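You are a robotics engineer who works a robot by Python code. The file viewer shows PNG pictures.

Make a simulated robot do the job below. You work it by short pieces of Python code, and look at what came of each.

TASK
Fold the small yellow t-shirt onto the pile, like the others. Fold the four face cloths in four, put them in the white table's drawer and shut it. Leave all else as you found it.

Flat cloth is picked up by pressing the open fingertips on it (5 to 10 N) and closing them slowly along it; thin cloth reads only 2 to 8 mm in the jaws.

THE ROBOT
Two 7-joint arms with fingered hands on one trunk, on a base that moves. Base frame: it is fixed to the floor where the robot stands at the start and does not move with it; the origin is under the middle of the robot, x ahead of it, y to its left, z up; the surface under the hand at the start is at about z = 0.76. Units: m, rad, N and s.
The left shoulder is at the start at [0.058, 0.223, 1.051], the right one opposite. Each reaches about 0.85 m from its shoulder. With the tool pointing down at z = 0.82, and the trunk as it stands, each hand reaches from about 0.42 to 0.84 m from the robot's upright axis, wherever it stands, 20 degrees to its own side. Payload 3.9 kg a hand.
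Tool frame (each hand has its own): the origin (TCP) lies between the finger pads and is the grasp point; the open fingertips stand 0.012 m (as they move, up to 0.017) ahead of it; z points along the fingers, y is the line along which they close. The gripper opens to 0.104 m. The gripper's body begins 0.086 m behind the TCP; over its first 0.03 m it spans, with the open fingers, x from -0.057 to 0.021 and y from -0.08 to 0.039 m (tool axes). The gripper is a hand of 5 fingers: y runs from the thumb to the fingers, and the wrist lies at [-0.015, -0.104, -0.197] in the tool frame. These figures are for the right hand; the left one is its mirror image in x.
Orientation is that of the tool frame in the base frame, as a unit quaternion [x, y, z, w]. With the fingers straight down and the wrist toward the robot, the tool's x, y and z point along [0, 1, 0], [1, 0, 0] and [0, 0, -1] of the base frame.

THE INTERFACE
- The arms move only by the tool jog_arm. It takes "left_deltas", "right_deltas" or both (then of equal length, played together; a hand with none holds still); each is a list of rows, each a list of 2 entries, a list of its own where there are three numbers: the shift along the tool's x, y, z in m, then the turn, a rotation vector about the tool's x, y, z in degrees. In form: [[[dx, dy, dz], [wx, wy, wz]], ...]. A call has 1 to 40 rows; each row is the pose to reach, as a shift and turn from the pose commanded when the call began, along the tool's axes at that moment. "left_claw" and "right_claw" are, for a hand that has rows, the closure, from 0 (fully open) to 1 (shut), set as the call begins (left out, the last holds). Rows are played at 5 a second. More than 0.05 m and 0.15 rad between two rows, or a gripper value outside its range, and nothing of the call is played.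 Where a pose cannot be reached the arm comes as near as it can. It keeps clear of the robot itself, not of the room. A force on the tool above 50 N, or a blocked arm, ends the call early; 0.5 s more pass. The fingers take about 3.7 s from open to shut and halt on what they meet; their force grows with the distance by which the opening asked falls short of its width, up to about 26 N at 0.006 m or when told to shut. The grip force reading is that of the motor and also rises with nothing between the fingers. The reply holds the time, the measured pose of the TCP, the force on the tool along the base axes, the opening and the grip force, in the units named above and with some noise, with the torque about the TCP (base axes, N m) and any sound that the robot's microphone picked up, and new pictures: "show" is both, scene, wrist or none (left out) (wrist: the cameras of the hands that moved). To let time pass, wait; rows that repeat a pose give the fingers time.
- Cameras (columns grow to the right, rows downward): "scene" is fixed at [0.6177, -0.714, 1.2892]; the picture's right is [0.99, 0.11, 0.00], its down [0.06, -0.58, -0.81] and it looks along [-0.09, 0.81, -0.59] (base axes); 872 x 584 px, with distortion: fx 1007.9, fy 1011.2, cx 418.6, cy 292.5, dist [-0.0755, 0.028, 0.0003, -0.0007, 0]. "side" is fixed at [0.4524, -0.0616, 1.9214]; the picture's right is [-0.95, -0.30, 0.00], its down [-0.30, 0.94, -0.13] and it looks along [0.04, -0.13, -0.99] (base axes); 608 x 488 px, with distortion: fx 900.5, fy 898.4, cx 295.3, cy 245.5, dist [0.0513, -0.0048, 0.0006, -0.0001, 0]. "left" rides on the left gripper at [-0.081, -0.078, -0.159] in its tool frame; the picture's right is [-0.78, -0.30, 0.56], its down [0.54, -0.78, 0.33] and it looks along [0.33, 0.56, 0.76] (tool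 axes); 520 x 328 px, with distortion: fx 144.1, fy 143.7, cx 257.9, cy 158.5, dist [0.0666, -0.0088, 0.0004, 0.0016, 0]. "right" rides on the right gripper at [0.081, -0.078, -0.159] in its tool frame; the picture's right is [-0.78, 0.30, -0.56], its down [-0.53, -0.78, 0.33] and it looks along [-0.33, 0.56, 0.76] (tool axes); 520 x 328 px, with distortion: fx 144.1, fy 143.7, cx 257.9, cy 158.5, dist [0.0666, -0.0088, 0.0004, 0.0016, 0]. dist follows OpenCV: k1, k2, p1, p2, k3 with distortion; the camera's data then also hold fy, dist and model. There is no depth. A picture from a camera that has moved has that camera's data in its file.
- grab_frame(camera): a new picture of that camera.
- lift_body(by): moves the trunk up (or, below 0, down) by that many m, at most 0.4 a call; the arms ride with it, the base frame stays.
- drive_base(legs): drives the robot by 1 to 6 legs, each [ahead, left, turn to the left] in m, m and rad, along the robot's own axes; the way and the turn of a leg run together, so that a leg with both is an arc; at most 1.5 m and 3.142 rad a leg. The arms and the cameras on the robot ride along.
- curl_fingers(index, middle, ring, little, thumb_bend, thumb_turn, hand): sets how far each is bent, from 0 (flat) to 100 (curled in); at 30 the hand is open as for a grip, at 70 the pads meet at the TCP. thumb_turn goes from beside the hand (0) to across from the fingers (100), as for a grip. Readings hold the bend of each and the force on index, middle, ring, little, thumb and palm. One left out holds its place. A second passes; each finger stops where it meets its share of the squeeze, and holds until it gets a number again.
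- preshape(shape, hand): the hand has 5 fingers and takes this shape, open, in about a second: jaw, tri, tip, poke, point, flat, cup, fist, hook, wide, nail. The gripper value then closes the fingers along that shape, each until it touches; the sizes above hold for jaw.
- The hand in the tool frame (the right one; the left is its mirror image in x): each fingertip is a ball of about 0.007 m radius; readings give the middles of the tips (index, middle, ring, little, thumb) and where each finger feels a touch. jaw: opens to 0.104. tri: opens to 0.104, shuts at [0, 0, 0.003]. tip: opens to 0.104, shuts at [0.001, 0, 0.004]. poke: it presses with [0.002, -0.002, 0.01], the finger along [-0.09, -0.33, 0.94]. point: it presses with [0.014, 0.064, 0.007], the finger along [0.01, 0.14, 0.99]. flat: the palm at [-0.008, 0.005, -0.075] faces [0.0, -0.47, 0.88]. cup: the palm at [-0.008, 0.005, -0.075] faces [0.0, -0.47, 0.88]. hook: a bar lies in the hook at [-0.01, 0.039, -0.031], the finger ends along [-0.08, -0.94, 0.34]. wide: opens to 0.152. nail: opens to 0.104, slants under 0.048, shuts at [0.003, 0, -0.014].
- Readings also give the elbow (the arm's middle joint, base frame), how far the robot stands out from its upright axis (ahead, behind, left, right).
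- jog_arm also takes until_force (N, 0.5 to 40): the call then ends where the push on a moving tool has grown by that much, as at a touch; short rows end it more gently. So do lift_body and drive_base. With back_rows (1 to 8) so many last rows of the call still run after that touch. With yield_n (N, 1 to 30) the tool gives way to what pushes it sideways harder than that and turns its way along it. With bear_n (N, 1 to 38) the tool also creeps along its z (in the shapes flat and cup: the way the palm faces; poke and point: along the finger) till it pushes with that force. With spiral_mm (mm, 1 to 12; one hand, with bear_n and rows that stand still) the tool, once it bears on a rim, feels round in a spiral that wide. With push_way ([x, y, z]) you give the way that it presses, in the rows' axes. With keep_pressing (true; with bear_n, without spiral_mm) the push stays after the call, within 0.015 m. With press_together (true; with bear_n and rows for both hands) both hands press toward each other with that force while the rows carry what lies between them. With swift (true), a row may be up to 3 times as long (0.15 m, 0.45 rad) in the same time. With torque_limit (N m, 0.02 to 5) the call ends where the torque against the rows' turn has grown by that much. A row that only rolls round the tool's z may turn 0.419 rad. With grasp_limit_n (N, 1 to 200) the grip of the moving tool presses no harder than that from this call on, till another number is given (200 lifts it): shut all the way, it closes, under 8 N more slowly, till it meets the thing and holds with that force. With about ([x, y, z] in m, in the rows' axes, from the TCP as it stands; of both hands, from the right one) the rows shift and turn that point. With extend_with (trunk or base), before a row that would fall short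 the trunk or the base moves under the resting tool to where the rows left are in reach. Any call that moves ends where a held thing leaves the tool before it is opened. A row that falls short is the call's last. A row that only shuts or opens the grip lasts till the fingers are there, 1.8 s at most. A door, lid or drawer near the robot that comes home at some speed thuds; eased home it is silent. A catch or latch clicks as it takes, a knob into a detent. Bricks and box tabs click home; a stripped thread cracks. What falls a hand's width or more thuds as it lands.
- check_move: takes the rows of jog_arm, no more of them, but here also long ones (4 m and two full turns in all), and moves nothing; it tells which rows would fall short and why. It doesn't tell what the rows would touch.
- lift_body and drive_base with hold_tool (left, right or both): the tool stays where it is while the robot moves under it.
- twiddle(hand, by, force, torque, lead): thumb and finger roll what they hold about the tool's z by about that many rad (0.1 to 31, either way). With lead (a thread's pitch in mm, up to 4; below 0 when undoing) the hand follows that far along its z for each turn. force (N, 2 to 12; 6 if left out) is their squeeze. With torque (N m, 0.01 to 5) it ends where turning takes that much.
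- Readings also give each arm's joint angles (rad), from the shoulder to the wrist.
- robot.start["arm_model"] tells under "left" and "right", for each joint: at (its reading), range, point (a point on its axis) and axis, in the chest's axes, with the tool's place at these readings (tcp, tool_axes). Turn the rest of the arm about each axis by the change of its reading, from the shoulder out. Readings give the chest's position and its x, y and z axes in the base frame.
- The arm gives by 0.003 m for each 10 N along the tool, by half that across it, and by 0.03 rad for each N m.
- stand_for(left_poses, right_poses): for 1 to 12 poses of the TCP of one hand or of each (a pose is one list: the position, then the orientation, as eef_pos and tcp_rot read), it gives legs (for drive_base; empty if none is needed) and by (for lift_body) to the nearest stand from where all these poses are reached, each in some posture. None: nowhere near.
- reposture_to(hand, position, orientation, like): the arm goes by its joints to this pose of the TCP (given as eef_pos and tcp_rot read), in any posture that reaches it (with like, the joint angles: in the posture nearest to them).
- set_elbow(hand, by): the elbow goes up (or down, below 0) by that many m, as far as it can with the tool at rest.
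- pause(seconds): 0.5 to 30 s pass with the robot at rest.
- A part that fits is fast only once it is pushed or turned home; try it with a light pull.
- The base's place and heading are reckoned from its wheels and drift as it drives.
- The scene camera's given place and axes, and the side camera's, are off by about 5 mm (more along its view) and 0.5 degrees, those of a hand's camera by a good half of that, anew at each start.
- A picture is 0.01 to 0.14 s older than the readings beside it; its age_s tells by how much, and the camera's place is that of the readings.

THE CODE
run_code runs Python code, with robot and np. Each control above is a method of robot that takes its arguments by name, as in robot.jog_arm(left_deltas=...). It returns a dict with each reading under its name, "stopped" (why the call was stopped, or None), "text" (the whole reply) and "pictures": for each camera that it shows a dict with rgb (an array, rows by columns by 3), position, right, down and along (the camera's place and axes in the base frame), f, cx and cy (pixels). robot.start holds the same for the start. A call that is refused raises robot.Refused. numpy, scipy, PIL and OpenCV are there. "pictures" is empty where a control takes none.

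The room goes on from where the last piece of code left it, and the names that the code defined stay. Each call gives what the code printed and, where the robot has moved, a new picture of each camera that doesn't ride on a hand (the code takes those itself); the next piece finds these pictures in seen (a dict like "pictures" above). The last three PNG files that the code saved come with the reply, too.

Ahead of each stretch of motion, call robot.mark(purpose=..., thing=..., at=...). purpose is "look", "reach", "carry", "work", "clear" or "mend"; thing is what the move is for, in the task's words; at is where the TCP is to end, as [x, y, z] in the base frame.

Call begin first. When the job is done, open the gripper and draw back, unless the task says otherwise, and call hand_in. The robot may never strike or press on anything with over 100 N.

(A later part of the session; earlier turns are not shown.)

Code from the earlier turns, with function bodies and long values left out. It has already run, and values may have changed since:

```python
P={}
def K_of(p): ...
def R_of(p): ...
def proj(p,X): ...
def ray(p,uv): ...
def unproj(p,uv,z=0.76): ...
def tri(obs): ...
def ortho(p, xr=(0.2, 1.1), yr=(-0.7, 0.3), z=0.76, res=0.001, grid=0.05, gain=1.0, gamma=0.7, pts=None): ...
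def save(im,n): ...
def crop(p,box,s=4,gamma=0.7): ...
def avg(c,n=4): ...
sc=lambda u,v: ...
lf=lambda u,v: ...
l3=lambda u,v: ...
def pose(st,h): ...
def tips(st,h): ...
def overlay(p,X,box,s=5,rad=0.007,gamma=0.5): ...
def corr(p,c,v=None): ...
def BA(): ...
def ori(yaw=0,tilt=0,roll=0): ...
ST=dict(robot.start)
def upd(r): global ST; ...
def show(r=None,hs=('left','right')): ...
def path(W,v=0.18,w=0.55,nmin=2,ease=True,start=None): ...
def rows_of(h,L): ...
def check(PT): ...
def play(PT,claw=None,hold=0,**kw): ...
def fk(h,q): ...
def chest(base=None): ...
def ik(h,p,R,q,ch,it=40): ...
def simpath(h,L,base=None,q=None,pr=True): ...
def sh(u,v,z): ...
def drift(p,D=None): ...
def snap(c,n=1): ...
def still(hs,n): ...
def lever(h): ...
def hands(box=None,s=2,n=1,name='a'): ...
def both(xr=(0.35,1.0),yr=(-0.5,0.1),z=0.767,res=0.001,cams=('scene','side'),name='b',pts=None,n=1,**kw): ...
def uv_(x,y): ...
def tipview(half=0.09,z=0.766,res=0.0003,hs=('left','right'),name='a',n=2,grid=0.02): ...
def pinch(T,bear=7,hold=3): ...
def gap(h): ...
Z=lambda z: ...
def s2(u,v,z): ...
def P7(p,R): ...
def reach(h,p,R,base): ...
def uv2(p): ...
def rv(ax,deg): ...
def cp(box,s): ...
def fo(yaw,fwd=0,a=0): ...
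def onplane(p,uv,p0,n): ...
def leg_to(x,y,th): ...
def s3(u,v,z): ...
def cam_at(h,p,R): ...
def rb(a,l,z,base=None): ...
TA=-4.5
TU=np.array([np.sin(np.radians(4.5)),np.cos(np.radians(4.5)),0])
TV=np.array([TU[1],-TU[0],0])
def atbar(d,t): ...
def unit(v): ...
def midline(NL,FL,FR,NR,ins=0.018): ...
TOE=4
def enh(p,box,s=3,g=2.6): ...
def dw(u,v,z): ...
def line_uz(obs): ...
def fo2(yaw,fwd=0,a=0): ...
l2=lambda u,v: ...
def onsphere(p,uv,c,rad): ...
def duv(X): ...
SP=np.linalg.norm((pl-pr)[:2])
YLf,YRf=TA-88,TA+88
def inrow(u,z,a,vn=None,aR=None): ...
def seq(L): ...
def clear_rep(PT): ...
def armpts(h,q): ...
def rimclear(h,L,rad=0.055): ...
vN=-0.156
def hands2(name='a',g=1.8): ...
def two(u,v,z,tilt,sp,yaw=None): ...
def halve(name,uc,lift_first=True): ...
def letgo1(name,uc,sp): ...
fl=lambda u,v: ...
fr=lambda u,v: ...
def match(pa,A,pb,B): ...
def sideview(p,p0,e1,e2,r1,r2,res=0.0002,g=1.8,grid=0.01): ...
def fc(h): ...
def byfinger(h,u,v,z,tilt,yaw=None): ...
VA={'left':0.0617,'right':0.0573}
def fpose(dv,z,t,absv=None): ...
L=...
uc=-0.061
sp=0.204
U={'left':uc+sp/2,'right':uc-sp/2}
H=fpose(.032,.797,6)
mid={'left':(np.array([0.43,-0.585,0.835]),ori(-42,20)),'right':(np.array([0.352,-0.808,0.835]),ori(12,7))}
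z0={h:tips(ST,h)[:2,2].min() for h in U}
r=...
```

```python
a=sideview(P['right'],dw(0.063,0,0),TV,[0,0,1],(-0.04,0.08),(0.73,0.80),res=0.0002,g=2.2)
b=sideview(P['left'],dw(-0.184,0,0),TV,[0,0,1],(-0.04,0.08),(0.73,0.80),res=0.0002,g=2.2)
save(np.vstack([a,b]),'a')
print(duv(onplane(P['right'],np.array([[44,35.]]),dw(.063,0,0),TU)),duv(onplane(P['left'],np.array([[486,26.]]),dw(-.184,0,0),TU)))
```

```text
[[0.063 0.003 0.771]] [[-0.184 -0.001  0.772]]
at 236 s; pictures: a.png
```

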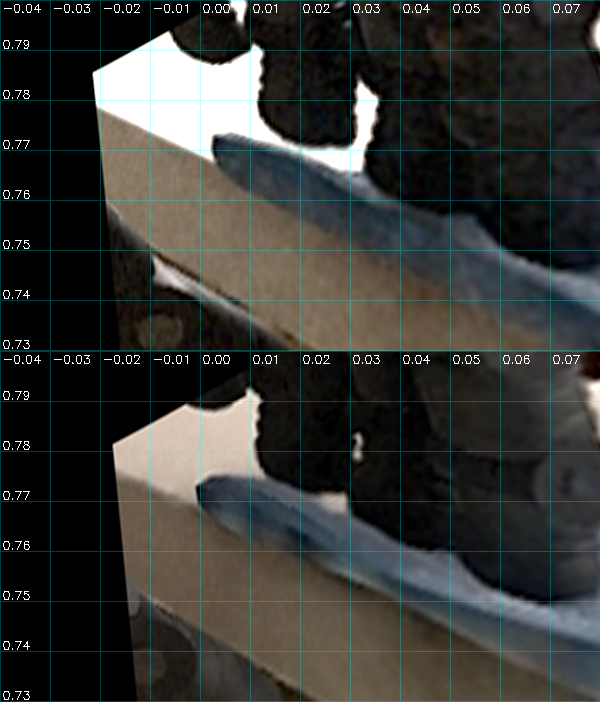

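```python
G={h:(dw(duv(pose(ST,h)[0])[0,0],0.0095+(0.0005 if h=='left' else -0.0005),0.7735),pose(ST,h)[1]) for h in U}
robot.mark(purpose='mend',thing='blue face cloth (grip its fold)',at=list(G['left'][0]))
r=play(path(seq([G]),nmin=5,ease=False),claw=1.0,hold=4); show(r); print([gap(h) for h in U])
hands2()
```

```text
t 238.5 stopped None base [-0.1629, -0.6272, -0.084] chest [-0.1388, -0.6304, 1.0572]
  left [ 0.3087 -0.6026  0.7706] ypr [-8.5 35.9 -0.1] F [0.9, -0.3, 0.3] w 0.0104 gf 26.4 ff [0.0, 0.0, 0.0, 0.0, 0.1, 0.0] elb [0.115, -0.256, 0.839]
  right [ 0.2922 -0.8084  0.7737] ypr [-0.3 35.8  0. ] F [0.6, 0.8, 4.0] w 0.0 gf 25.7 ff [0.0, 0.0, 0.1, 0.1, 0.1, 0.0] elb [0.049, -1.115, 0.94]
[np.float64(0.0204), np.float64(0.0154)]
at 239 s; pictures: scene, side, a.png
```

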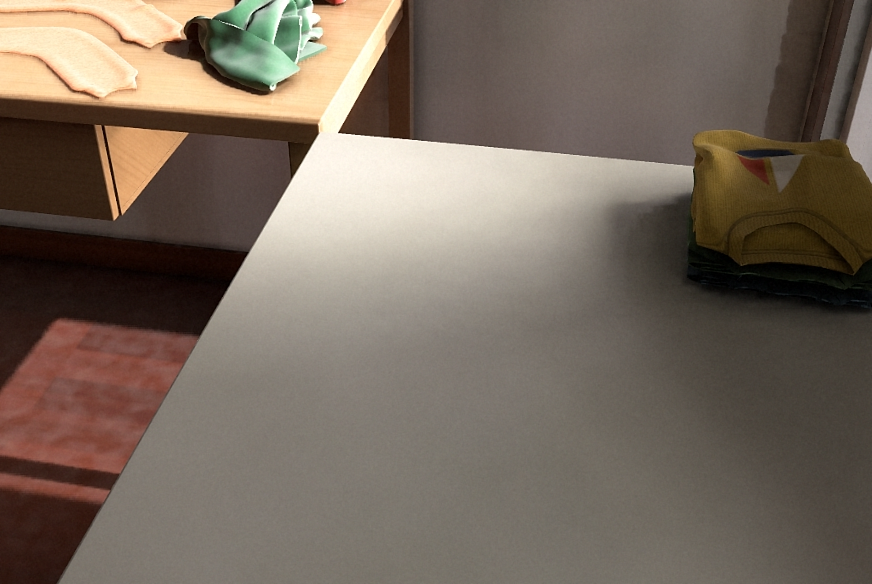

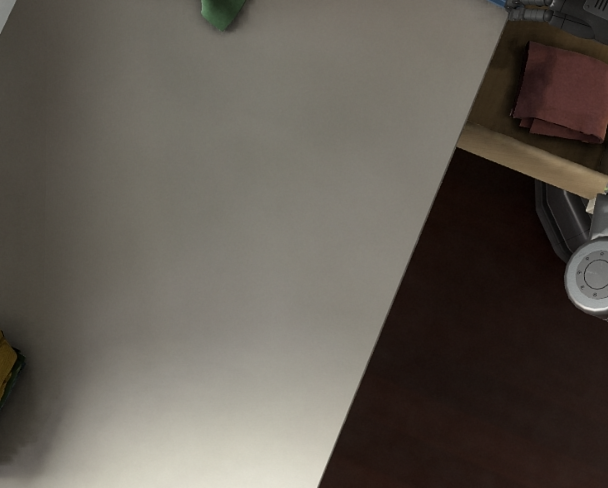

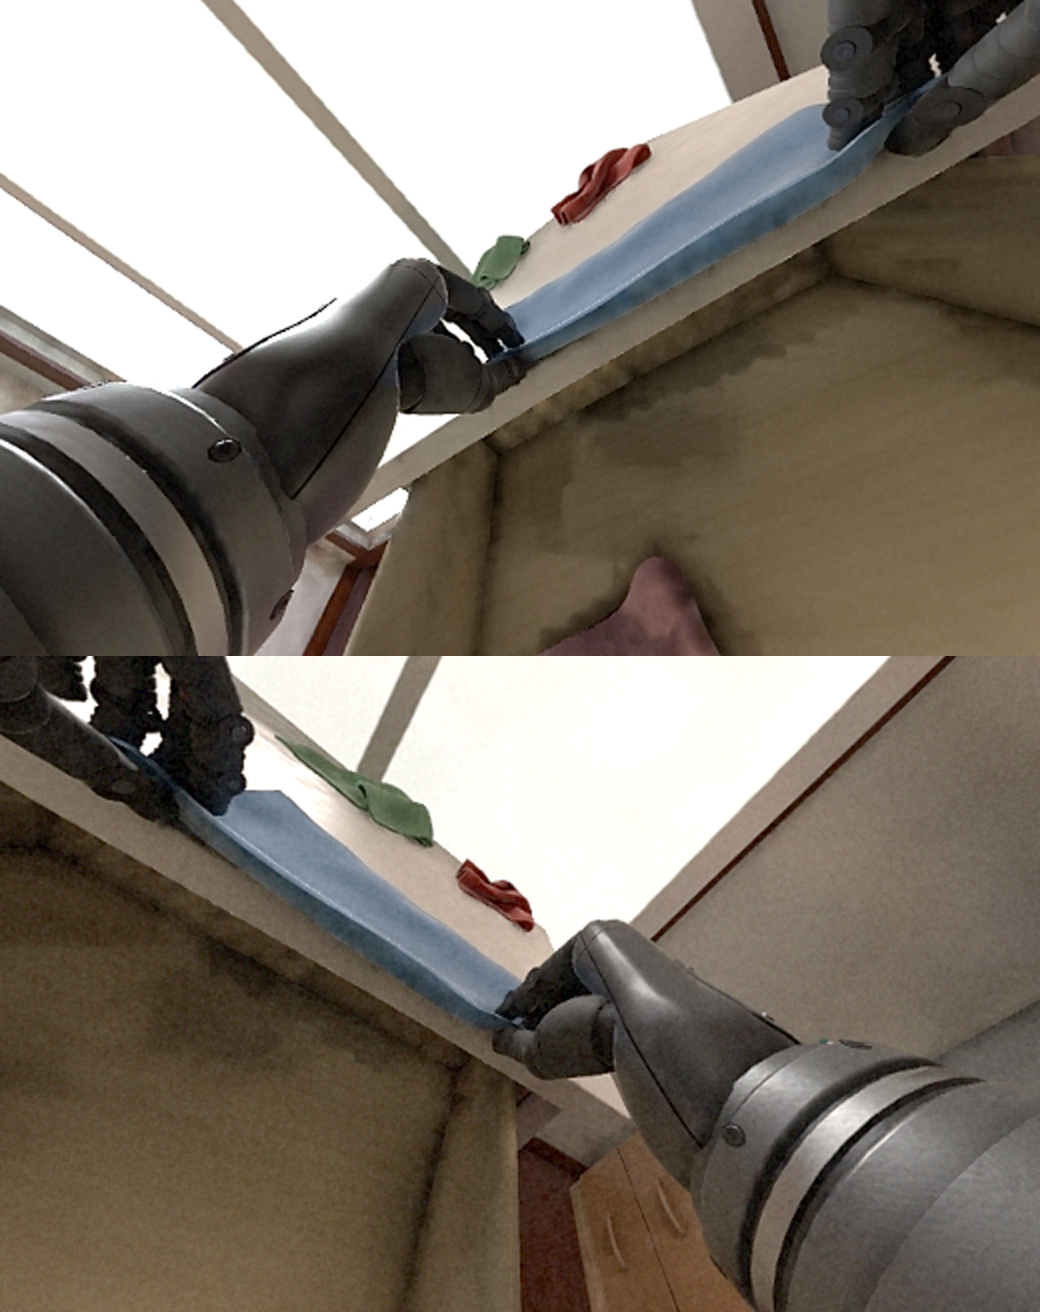

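```python
uL,uR=[duv(pose(ST,h)[0])[0,0] for h in('left','right')]; uc=(uL+uR)/2; sp=uL-uR-0.001; print(uc,sp)
L=[two(uc,-.004,.80,27,sp),two(uc,-.022,.84,14,sp),two(uc,-.03,.865,6,sp)]
PT=path(seq(L),v=0.1); print(check(PT))
robot.mark(purpose='mend',thing='blue face cloth (lift by its fold)',at=list(L[-1]['left'][0]))
r=play(PT); show(r); print([gap(h) for h in U])
hands2()
```

```text
-0.060500000000000005 0.20600000000000002
every row is in reach
t 240.9 stopped None base [-0.1629, -0.6272, -0.084] chest [-0.1378, -0.6309, 1.0568]
  left [ 0.27   -0.6     0.8649] ypr [-8.4  5.7  0.1] F [0.4, -0.2, -0.4] w 0.0102 gf 25.8 ff [0.1, 0.0, 0.0, 0.0, 0.1, 0.0] elb [0.193, -0.3059, 0.904]
  right [ 0.253  -0.8062  0.8624] ypr [-0.7  5.7  0.2] F [0.2, 0.4, 0.2] w 0.0 gf 26.4 ff [0.0, 0.0, 0.0, 0.0, 0.0, 0.0] elb [0.077, -1.118, 1.027]
[np.float64(0.017), np.float64(0.0158)]
at 243 s; pictures: scene, side, a.png
```

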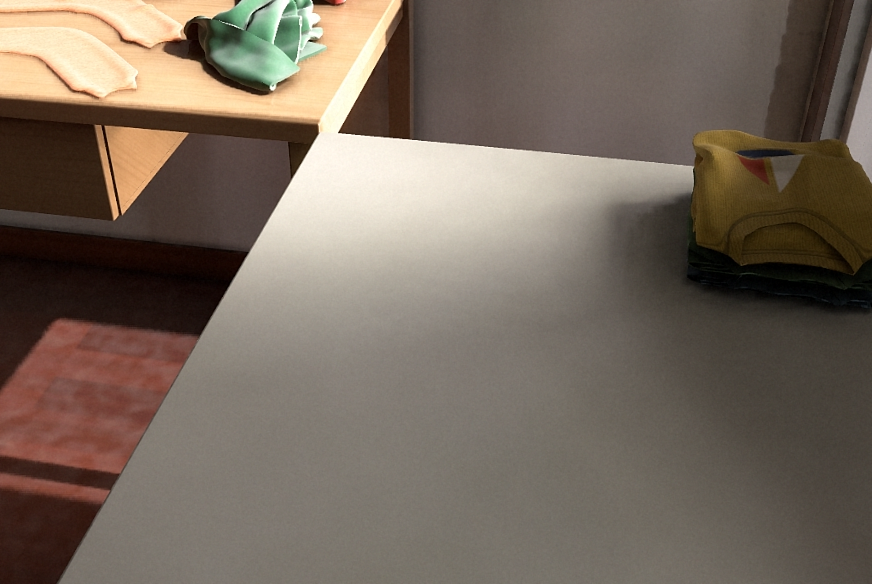

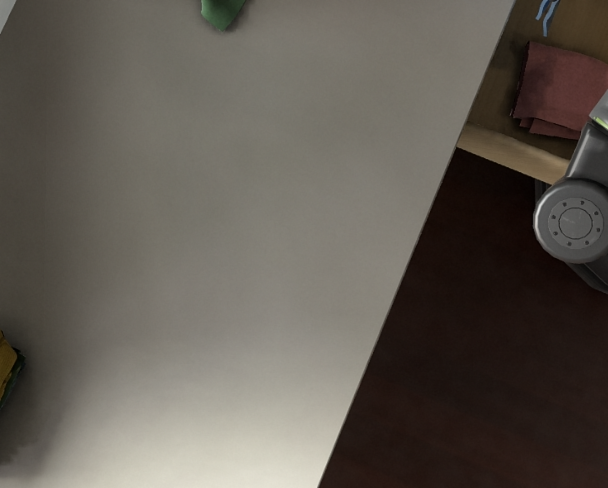

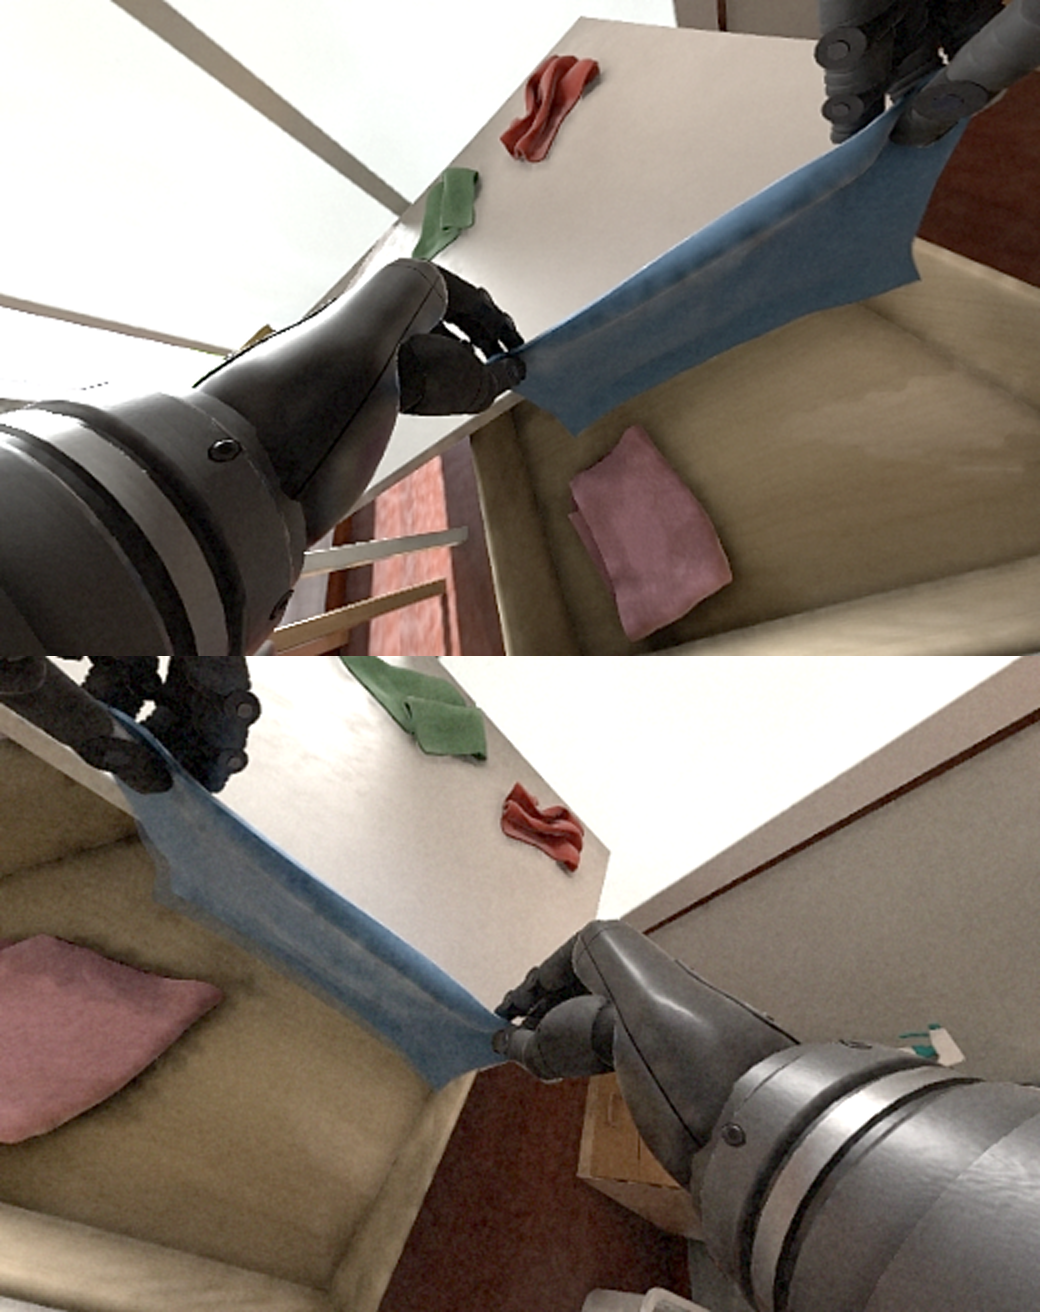

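```python
L=[two(uc,-.02,.825,2,sp),two(uc,.015,.803,-4,sp),two(uc,.075,.798,-12,sp),two(uc,.135,.790,-21,sp),two(uc,.172,.782,-26,sp)]
PT=path(seq(L),v=0.12)
robot.mark(purpose='mend',thing='blue face cloth (lay halved)',at=list(L[-1]['left'][0]))
r=play(PT); show(r); print([gap(h) for h in U])
hands2()
both(xr=(0.28,0.58),yr=(-0.9,-0.52),z=0.767,res=0.0006,cams=('left','right'),name='b',n=2,gain=1.6,grid=0.02)
```

```text
t 246.0 stopped None base [-0.1629, -0.6273, -0.084] chest [-0.1361, -0.6308, 1.0573]
  left [ 0.4708 -0.6152  0.7823] ypr [ -8.5 -25.8  -0.4] F [-0.2, -0.2, -0.1] w 0.01 gf 26.0 ff [0.0, 0.0, 0.0, 0.1, 0.0, 0.1] elb [0.235, -0.401, 0.966]
  right [ 0.4555 -0.8212  0.7825] ypr [ -0.3 -26.1   0. ] F [0.0, 0.7, 0.4] w 0.0 gf 25.8 ff [0.0, 0.1, 0.1, 0.0, 0.1, 0.1] elb [0.181, -0.984, 1.013]
[np.float64(0.017), np.float64(0.0158)]
at 246 s; pictures: scene, side, a.png, b.png
```

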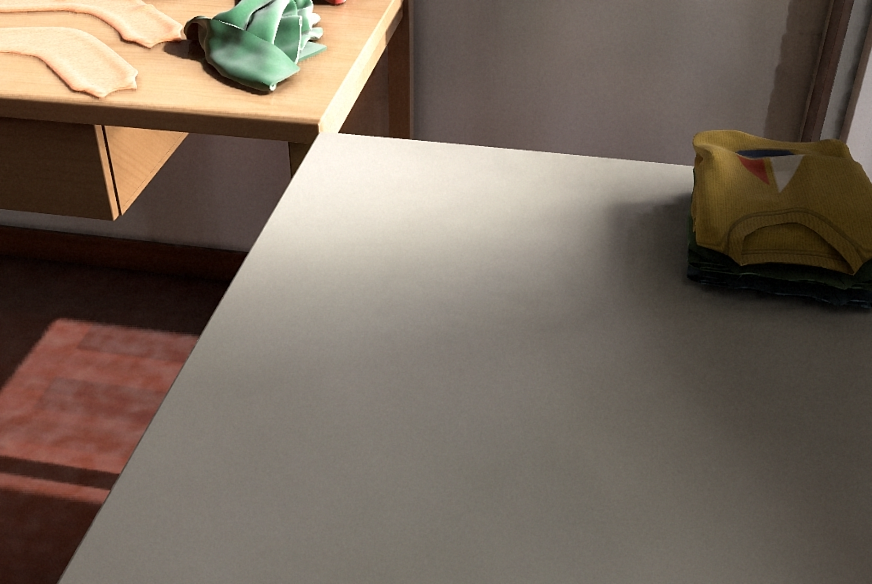

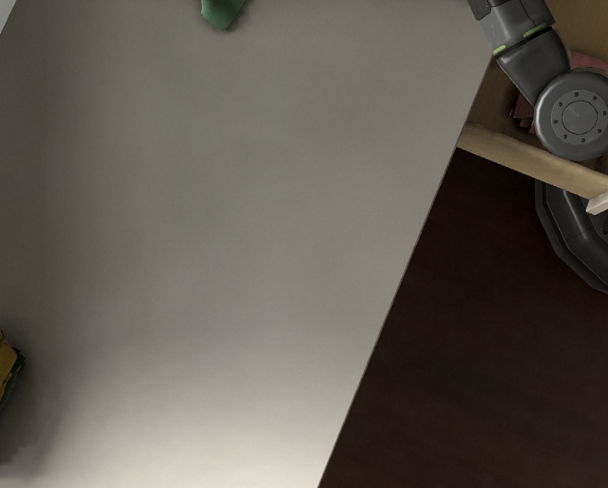

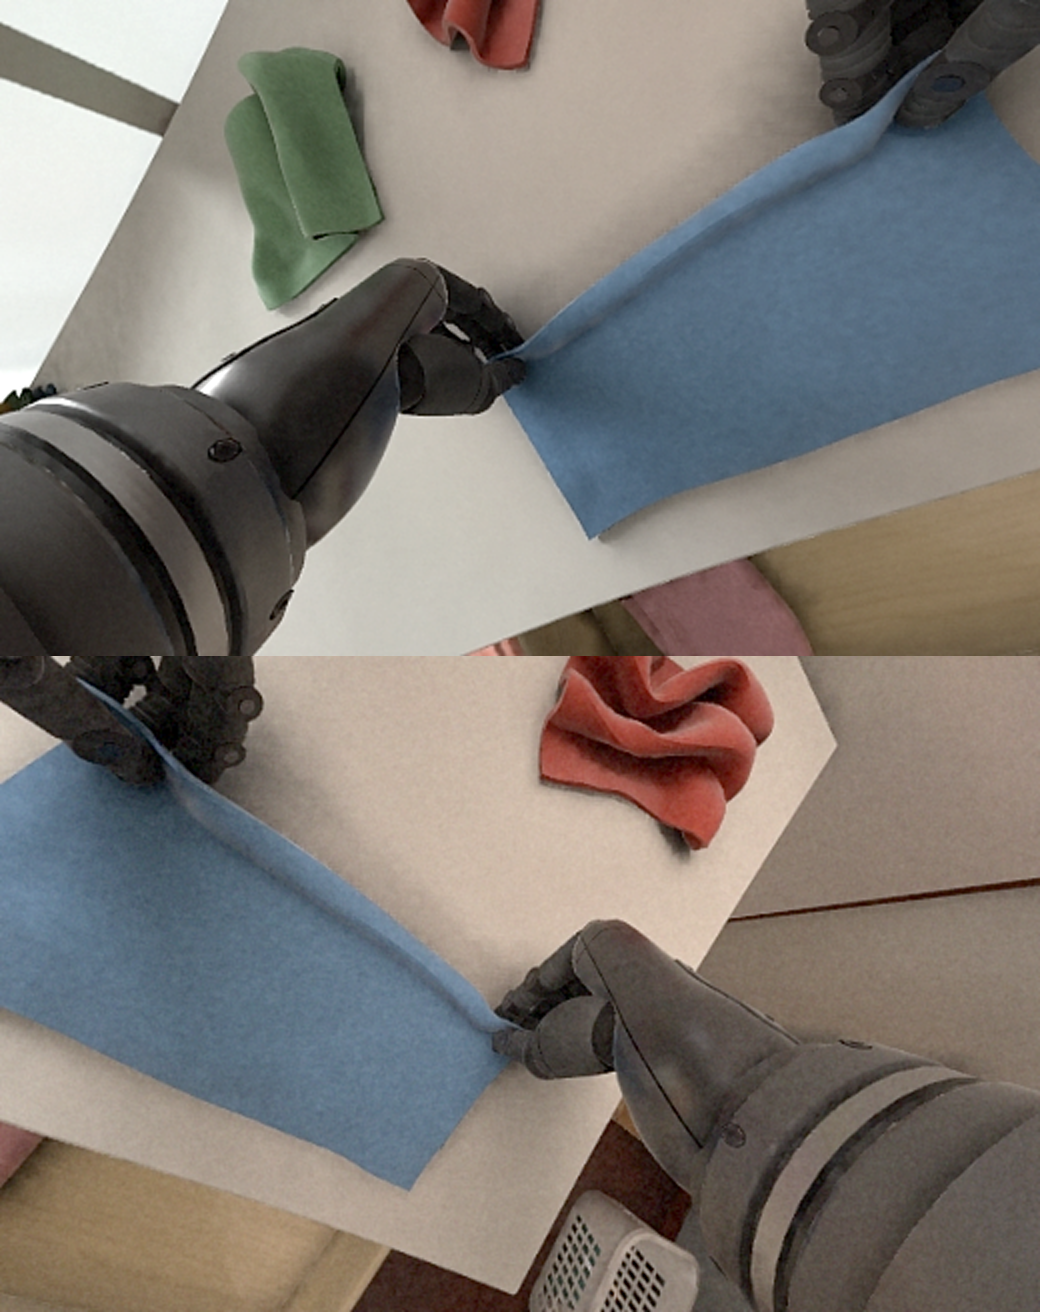

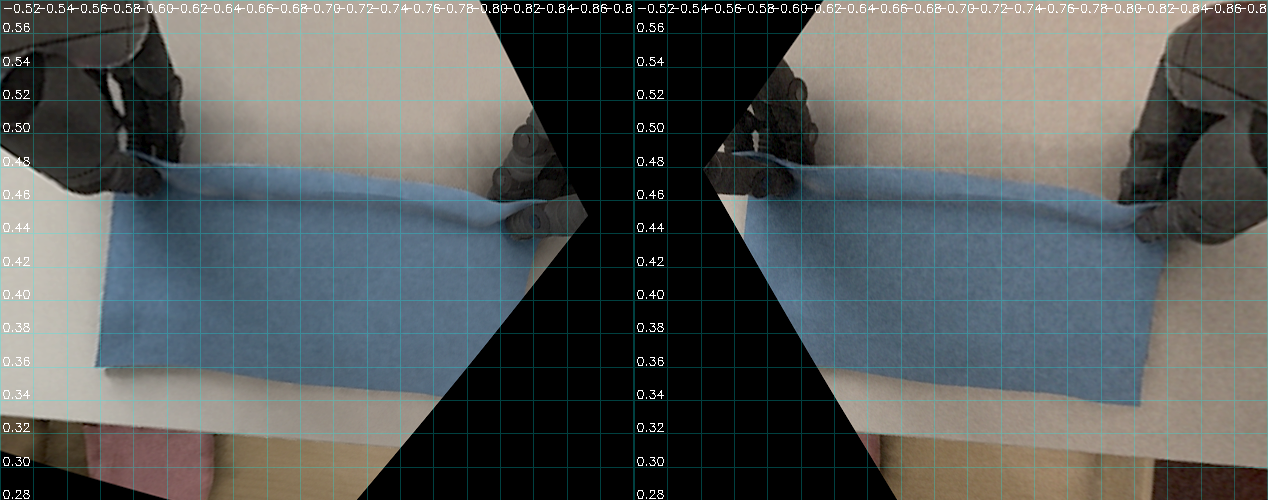

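```python
PG1=snap('left',10); PR1=snap('right',10)
name='blue face cloth'
robot.mark(purpose='clear',thing=name,at=list(dw(uc+.06,.17,.85)))
r=play(path(seq([two(uc,.177,.790,-24,sp)]),nmin=4,ease=False),claw=0.74)
e={'left':(dw(uc+.065,.18,.85),ori(TA-45,0)),'right':(dw(uc-.065,.11,.85),ori(TA+45,0))}
PT=path(seq([two(uc,.184,.812,-20,sp),e]),v=0.12); print(check(PT))
r=play(PT,claw=0.67); show(r)
hands2()
both(xr=(0.30,0.56),yr=(-0.9,-0.52),z=0.768,res=0.0006,cams=('left','right'),name='b',n=3,gain=1.6,grid=0.02)
```

```text
every row is in reach
t 250.4 stopped None base [-0.1629, -0.6273, -0.084] chest [-0.1366, -0.631, 1.0571]
  left [ 0.4753 -0.6544  0.8506] ypr [-49.3  -0.   -0.1] F [0.4, 0.1, -0.2] w 0.0332 gf 0.0 ff [0.0, 0.0, 0.0, 0.0, 0.1, 0.0] elb [0.227, -0.346, 0.959]
  right [ 0.3954 -0.7779  0.8502] ypr [40.3 -0.5  0. ] F [0.4, 0.0, 0.1] w 0.0348 gf 0.1 ff [0.1, 0.1, 0.0, 0.1, 0.0, 0.0] elb [0.121, -1.077, 1.016]
at 250 s; pictures: scene, side, a.png, b.png
```

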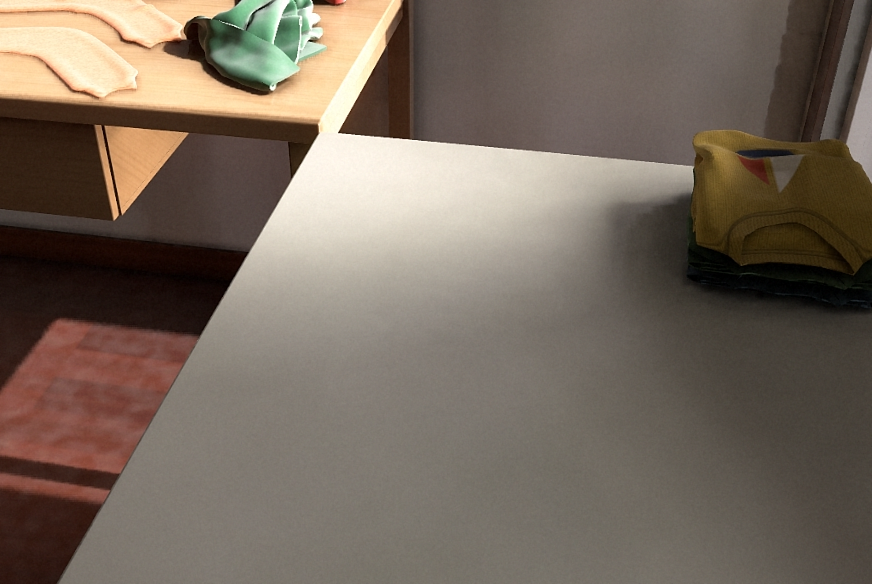

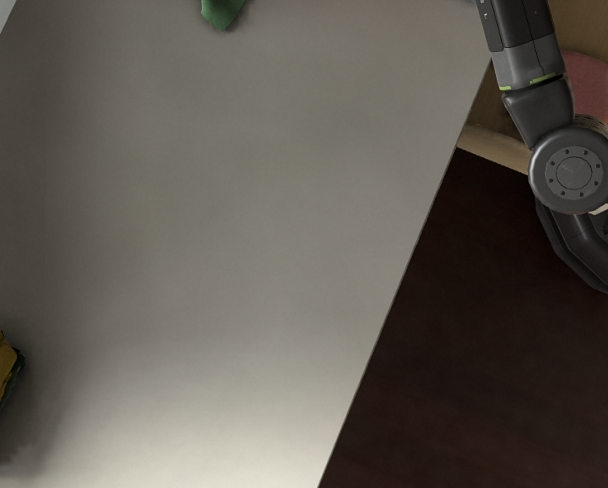

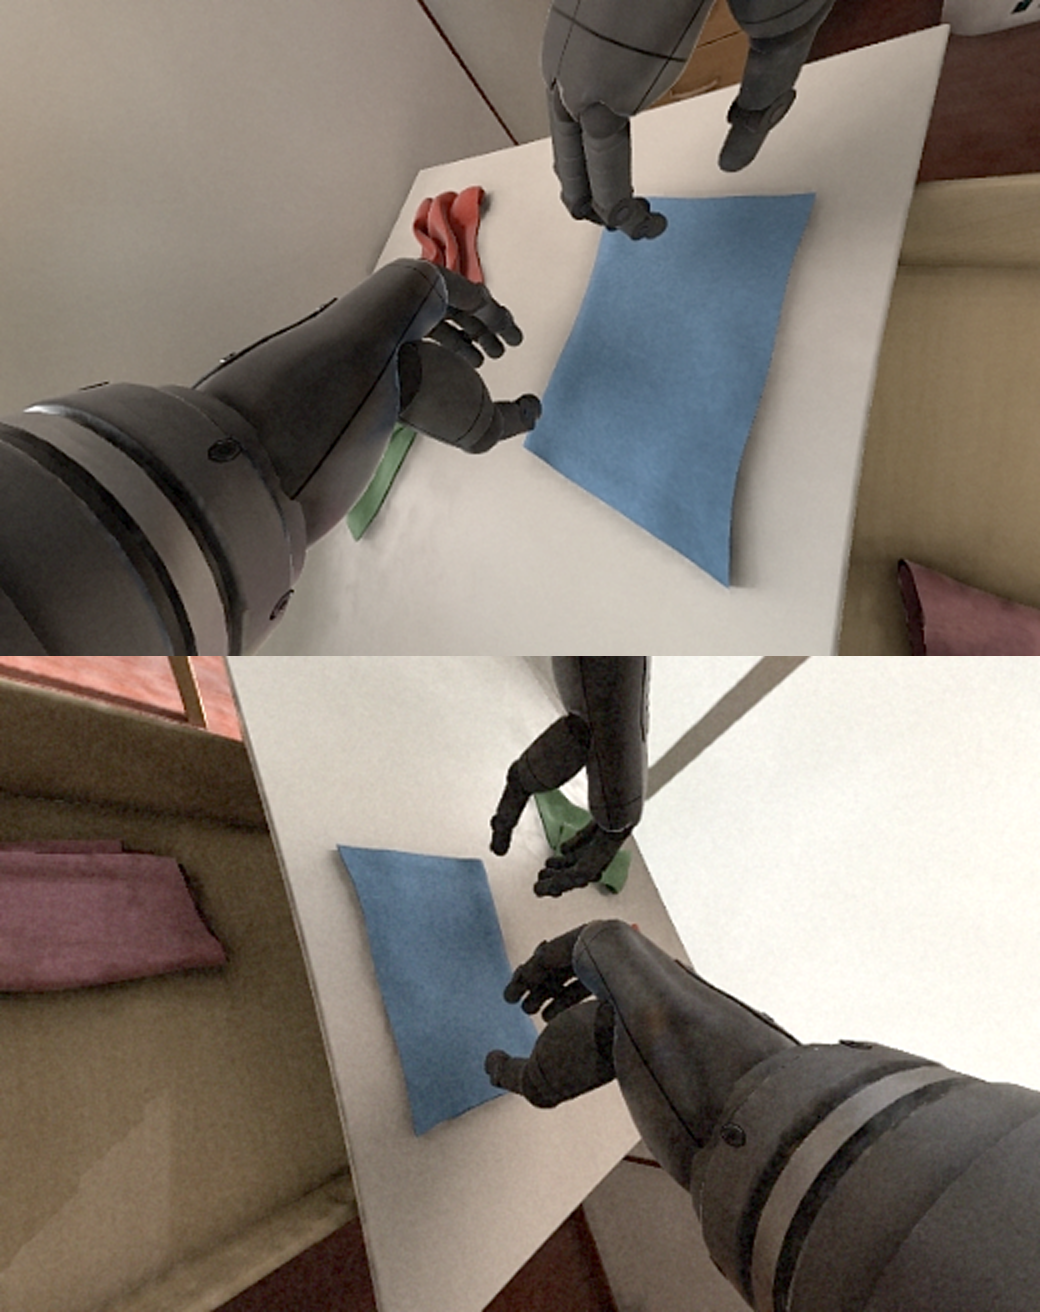

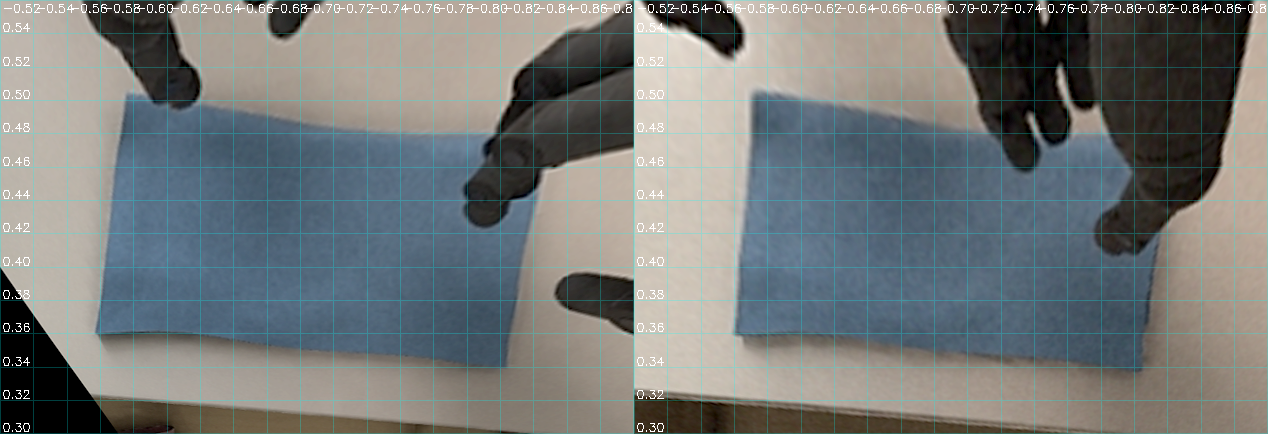

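```python
print(YLf,YRf,SP,vN,TA)
def cross_T(un,vn,uf,vf,z):
    yw=TA+np.degrees(np.arctan2(uf-un,vf-vn))
    return {'left':(dw(uf,vf,z),ori(yw-88,-.6)),'right':(dw(un,vn,z),ori(yw+88,-.6))}
CT=lambda z:cross_T(-.0565,.088,-.0635,.177,z)
SP=0.0893; vN=-0.148
Lp=[CT(.795),CT(.777),CT(.85),CT(.895),inrow(-.15,.90,-4,vn=.0),inrow(-.26,.89,-10,vn=-.11),inrow(-.295,.835,-15),inrow(-.295,.785,-15),inrow(-.23,.755,-20),inrow(-.16,.73,-22),inrow(-.10,.69,-22),inrow(-.068,.658,-18),inrow(-.045,.632,-14),inrow(-.028,.66,-10),inrow(0,.78,0)]
for h in U:
    simpath(h,seq(Lp)[h]); print([x[0] for x in rimclear(h,seq(Lp)[h])])
PT=path(seq(Lp)); print(check(PT)); print(clear_rep(PT))
```

```text
-92.5 83.5 0.08981803827739732 -0.156 -4.5
left [ 0.467 -0.722  0.795] err 0.000 q [ 1.49 -0.03 -1.03  0.58  1.54 -1.36 -1.13] elb [ 0.24 -0.46  0.98]
left [ 0.467 -0.722  0.777] err 0.000 q [ 1.47 -0.04 -1.04  0.56  1.55 -1.33 -1.16] elb [ 0.23 -0.47  0.98]
left [ 0.467 -0.722  0.85 ] err 0.000 q [ 1.58 -0.01 -1.05  0.62  1.6  -1.41 -1.06] elb [ 0.24 -0.46  1.01]
left [ 0.467 -0.722  0.895] err 0.000 q [ 1.66 -0.02 -1.05  0.6   1.64 -1.46 -1.03] elb [ 0.24 -0.46  1.04]
left [ 0.372 -0.801  0.9  ] err 0.000 q [ 1.56  0.06 -1.12  1.17  1.56 -1.27 -0.52] elb [ 0.24 -0.44  1.  ]
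left [ 0.254 -0.902  0.89 ] err 0.000 q [ 1.51 -0.06 -1.24  1.43  1.39 -1.05 -0.13] elb [ 0.23 -0.48  0.98]
left [ 0.213 -0.934  0.835] err 0.000 q [ 1.39 -0.09 -1.35  1.49  1.23 -0.87 -0.04] elb [ 0.22 -0.49  0.94]
left [ 0.213 -0.934  0.785] err 0.000 q [ 1.31 -0.08 -1.41  1.45  1.2  -0.79 -0.09] elb [ 0.21 -0.48  0.92]
left [ 0.218 -0.869  0.755] err 0.000 q [ 1.2   0.15 -1.41  1.64  1.21 -0.68 -0.18] elb [ 0.2  -0.4   0.89]
left [ 0.224 -0.799  0.73 ] err 0.000 q [ 1.13  0.37 -1.41  1.76  1.32 -0.61 -0.35] elb [ 0.19 -0.33  0.87]
left [ 0.229 -0.74   0.69 ] err 0.000 q [ 1.05  0.53 -1.41  1.78  1.48 -0.55 -0.61] elb [ 0.16 -0.28  0.87]
left [ 0.231 -0.708  0.658] err 0.000 q [ 1.02  0.57 -1.42  1.76  1.48 -0.58 -0.67] elb [ 0.15 -0.27  0.86]
left [ 0.233 -0.685  0.632] err 0.000 q [ 1.    0.59 -1.43  1.73  1.46 -0.61 -0.69] elb [ 0.14 -0.26  0.86]
left [ 0.234 -0.668  0.66 ] err 0.000 q [ 1.07  0.64 -1.43  1.83  1.38 -0.71 -0.54] elb [ 0.15 -0.25  0.88]
left [ 0.236 -0.64   0.78 ] err 0.000 q [ 1.35  0.68 -1.36  2.03  1.43 -1.04 -0.25] elb [ 0.18 -0.24  0.95]
[0.17, 0.16, 0.205, 0.233, 0.2, 0.186, 0.156, 0.113, 0.077, 0.053, 0.025, 0.014, 0.011, 0.021, 0.13]
right [ 0.379 -0.708  0.795] err 0.000 q [ 1.48  0.51 -1.35  1.46  1.69 -1.1  -0.62] elb [ 0.16 -1.02  0.98]
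right [ 0.379 -0.708  0.777] err 0.000 q [ 1.44  0.5  -1.35  1.44  1.67 -1.08 -0.64] elb [ 0.15 -1.02  0.97]
right [ 0.379 -0.708  0.85 ] err 0.000 q [ 1.55  0.51 -1.29  1.47  1.72 -1.19 -0.57] elb [ 0.16 -1.02  1.  ]
right [ 0.379 -0.708  0.895] err 0.000 q [ 1.62  0.5  -1.26  1.47  1.76 -1.26 -0.54] elb [ 0.17 -1.02  1.02]
right [ 0.284 -0.794  0.9  ] err 0.000 q [ 1.6   0.84 -1.22  1.86  1.84 -1.33 -0.54] elb [ 0.09 -1.1   1.03]
right [ 0.166 -0.895  0.89 ] err 0.000 q [ 1.56  1.3  -1.18  2.23  1.93 -1.38 -0.61] elb [-0.04 -1.17  1.04]
right [ 0.125 -0.927  0.835] err 0.000 q [ 1.44  1.46 -1.25  2.36  1.8  -1.3  -0.68] elb [-0.09 -1.18  1.04]
right [ 0.125 -0.927  0.785] err 0.000 q [ 1.33  1.45 -1.33  2.34  1.66 -1.18 -0.71] elb [-0.09 -1.18  1.03]
right [ 0.13  -0.862  0.755] err 0.000 q [ 1.3   1.17 -1.4   2.39  1.38 -1.25 -0.35] elb [-0.01 -1.16  0.99]
right [ 0.136 -0.792  0.73 ] err 0.000 q [ 1.29  0.87 -1.48  2.34  1.2  -1.33 -0.09] elb [ 0.07 -1.11  0.95]
right [ 0.141 -0.733  0.69 ] err 0.000 q [ 1.23  0.65 -1.55  2.22  1.05 -1.32  0.02] elb [ 0.11 -1.06  0.92]
right [ 0.143 -0.701  0.658] err 0.000 q [ 1.15  0.59 -1.57  2.14  0.97 -1.23  0.01] elb [ 0.1  -1.04  0.89]
right [ 0.145 -0.678  0.632] err 0.000 q [ 1.07  0.56 -1.57  2.06  0.91 -1.13 -0.02] elb [ 0.1  -1.03  0.87]
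right [ 0.146 -0.661  0.66 ] err 0.000 q [ 1.09  0.55 -1.52  2.11  0.94 -1.13 -0.01] elb [ 0.1  -1.03  0.88]
right [ 0.148 -0.633  0.78 ] err 0.000 q [ 1.23  0.56 -1.34  2.27  1.16 -1.16  0.08] elb [ 0.12 -1.03  0.91]
[0.149, 0.133, 0.201, 0.236, 0.243, 0.26, 0.232, 0.192, 0.152, 0.129, 0.093, 0.064, 0.043, 0.062, 0.161]
every row is in reach
0.08
at 250 s; pictures: scene, side
```

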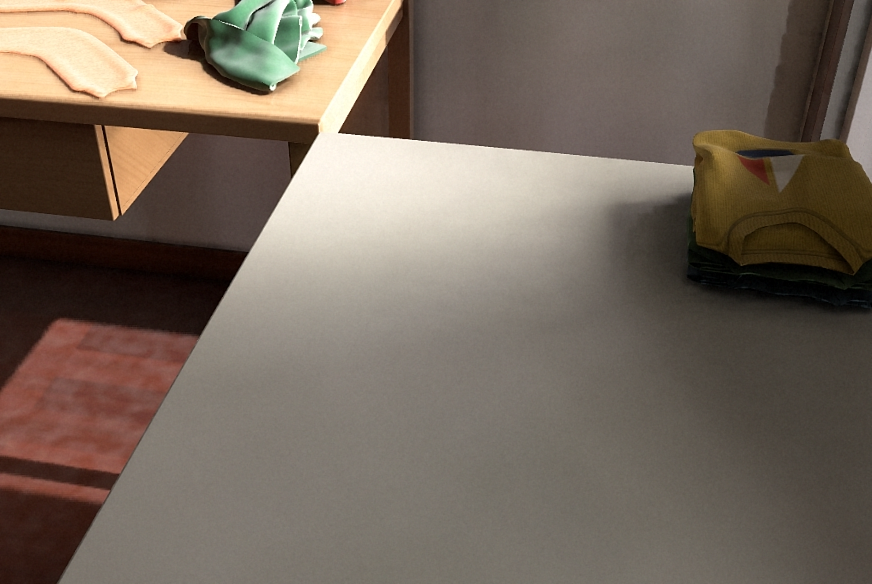

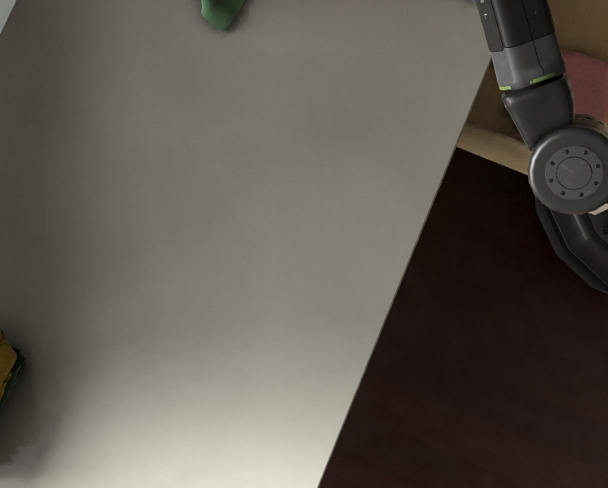

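```python
vN=-0.153
robot.mark(purpose='reach',thing=name,at=list(CT(.777)['left'][0]))
m={'left':(dw(uc+.022,.182,.83),ori(TA-76,0)),'right':(dw(uc-.018,.088,.83),ori(TA+70,0))}
PT=path(seq([m,CT(.797)])); print(check(PT))
r=play(PT); show(r)
tipview(half=0.15,z=0.769,res=0.0005)
```

```text
every row is in reach
t 252.9 stopped None base [-0.1629, -0.6273, -0.084] chest [-0.1363, -0.6312, 1.0574]
  left [ 0.4678 -0.7211  0.7973] ypr [-97.2  -0.7  -0.2] F [0.6, 0.2, 0.1] w 0.0332 gf 0.1 ff [0.1, 0.0, 0.1, 0.1, 0.0, 0.0] elb [0.234, -0.465, 0.9791]
  right [ 0.3801 -0.7072  0.7969] ypr [79.2 -0.2 -0.1] F [0.1, -0.2, 0.3] w 0.0348 gf 0.1 ff [0.1, 0.0, 0.0, 0.0, 0.0, 0.1] elb [0.155, -1.021, 0.979]
at 253 s; pictures: scene, side, a.png
```

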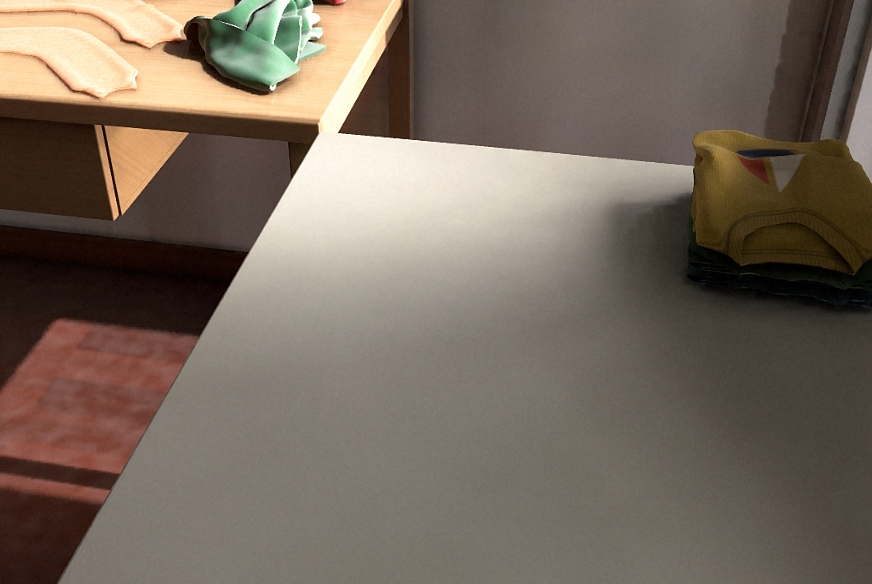

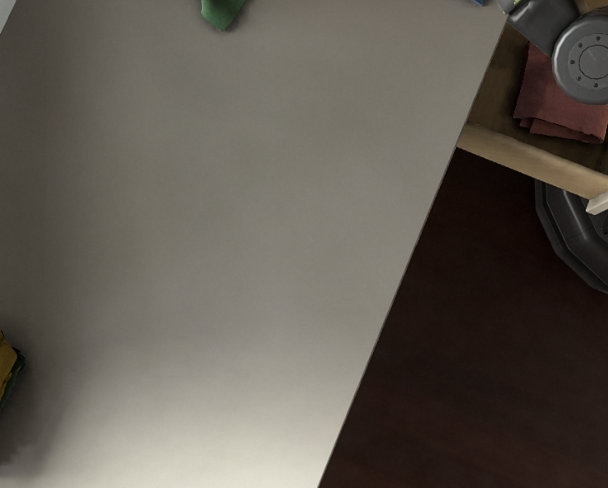

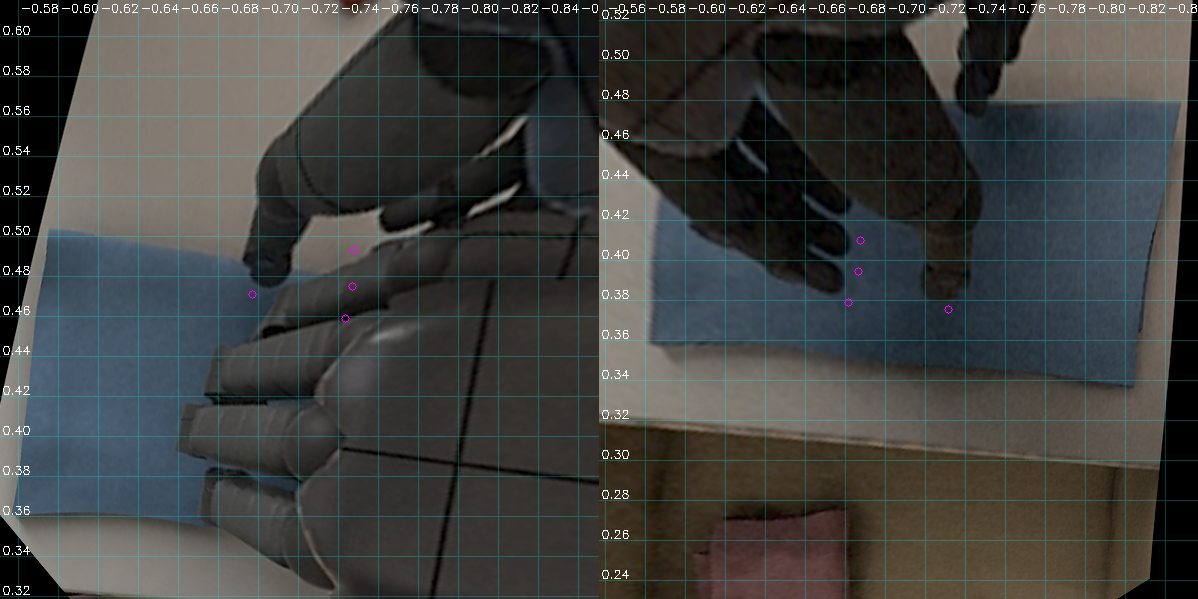

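```python
robot.mark(purpose='reach',thing=name,at=list(CT(.777)['left'][0]))
r=pinch(CT(.777)); print([gap(h) for h in U])
if min(gap(h) for h in U)>0.008:
    cur={h:pose(ST,h) for h in U}
    up=lambda z:{h:(np.r_[cur[h][0][:2],z],cur[h][1]) for h in cur}
    robot.mark(purpose='work',thing=name+' (second fold)',at=list(up(.885)['left'][0]))
    r=play(path(seq([up(.82),up(.885)]),v=0.08)); show(r); print([gap(h) for h in U])
hands2()
```

```text
t 255.0 stopped None base [-0.1629, -0.6272, -0.084] chest [-0.1384, -0.6308, 1.0575]
  left [ 0.467  -0.7223  0.776 ] ypr [-97.1  -0.4   0.6] F [1.2, 1.9, 8.9] w 0.0328 gf 0.1 ff [0.0, 0.0, 0.1, 0.1, 0.0, 0.0] elb [0.231, -0.468, 0.968]
  right [ 0.3798 -0.7076  0.7771] ypr [78.6 -0.7 -0.4] F [-0.5, -1.2, 8.7] w 0.0312 gf 0.0 ff [0.0, 0.0, 0.0, 0.0, 0.0, 0.1] elb [0.153, -1.02, 0.969]
[array([-0.002,  0.012, -0.003]), array([ 0.003,  0.007, -0.001])]
t 258.8 stopped None base [-0.1629, -0.6273, -0.084] chest [-0.1381, -0.6308, 1.0575]
  left [ 0.4664 -0.723   0.7775] ypr [-97.2  -0.5   0.3] F [-0.9, 0.9, 7.8] w 0.0 gf 26.2 ff [0.0, 0.0, 0.1, 0.1, 0.0, 0.0] elb [0.231, -0.4679, 0.969]
  right [ 0.3802 -0.7074  0.7777] ypr [78.6 -0.7 -0.4] F [1.4, 0.3, 6.8] w 0.0 gf 26.1 ff [0.0, 0.1, 0.0, 0.0, 0.0, 0.0] elb [0.153, -1.019, 0.969]
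[np.float64(0.0136), np.float64(0.0153)]
t 261.1 stopped None base [-0.1629, -0.6272, -0.084] chest [-0.136, -0.6312, 1.0567]
  left [ 0.4675 -0.722   0.881 ] ypr [-97.1  -0.7   0.2] F [-1.6, 0.1, -0.1] w 0.0 gf 26.1 ff [0.0, 0.0, 0.0, 0.0, 0.0, 0.0] elb [0.242, -0.46, 1.022]
  right [ 0.3805 -0.7079  0.8812] ypr [78.6 -0.9 -0.2] F [1.7, 0.2, -0.2] w 0.0 gf 26.1 ff [0.0, 0.0, 0.0, 0.0, 0.1, 0.0] elb [0.163, -1.02, 1.016]
[np.float64(0.0122), np.float64(0.0153)]
at 261 s; pictures: scene, side, a.png
```

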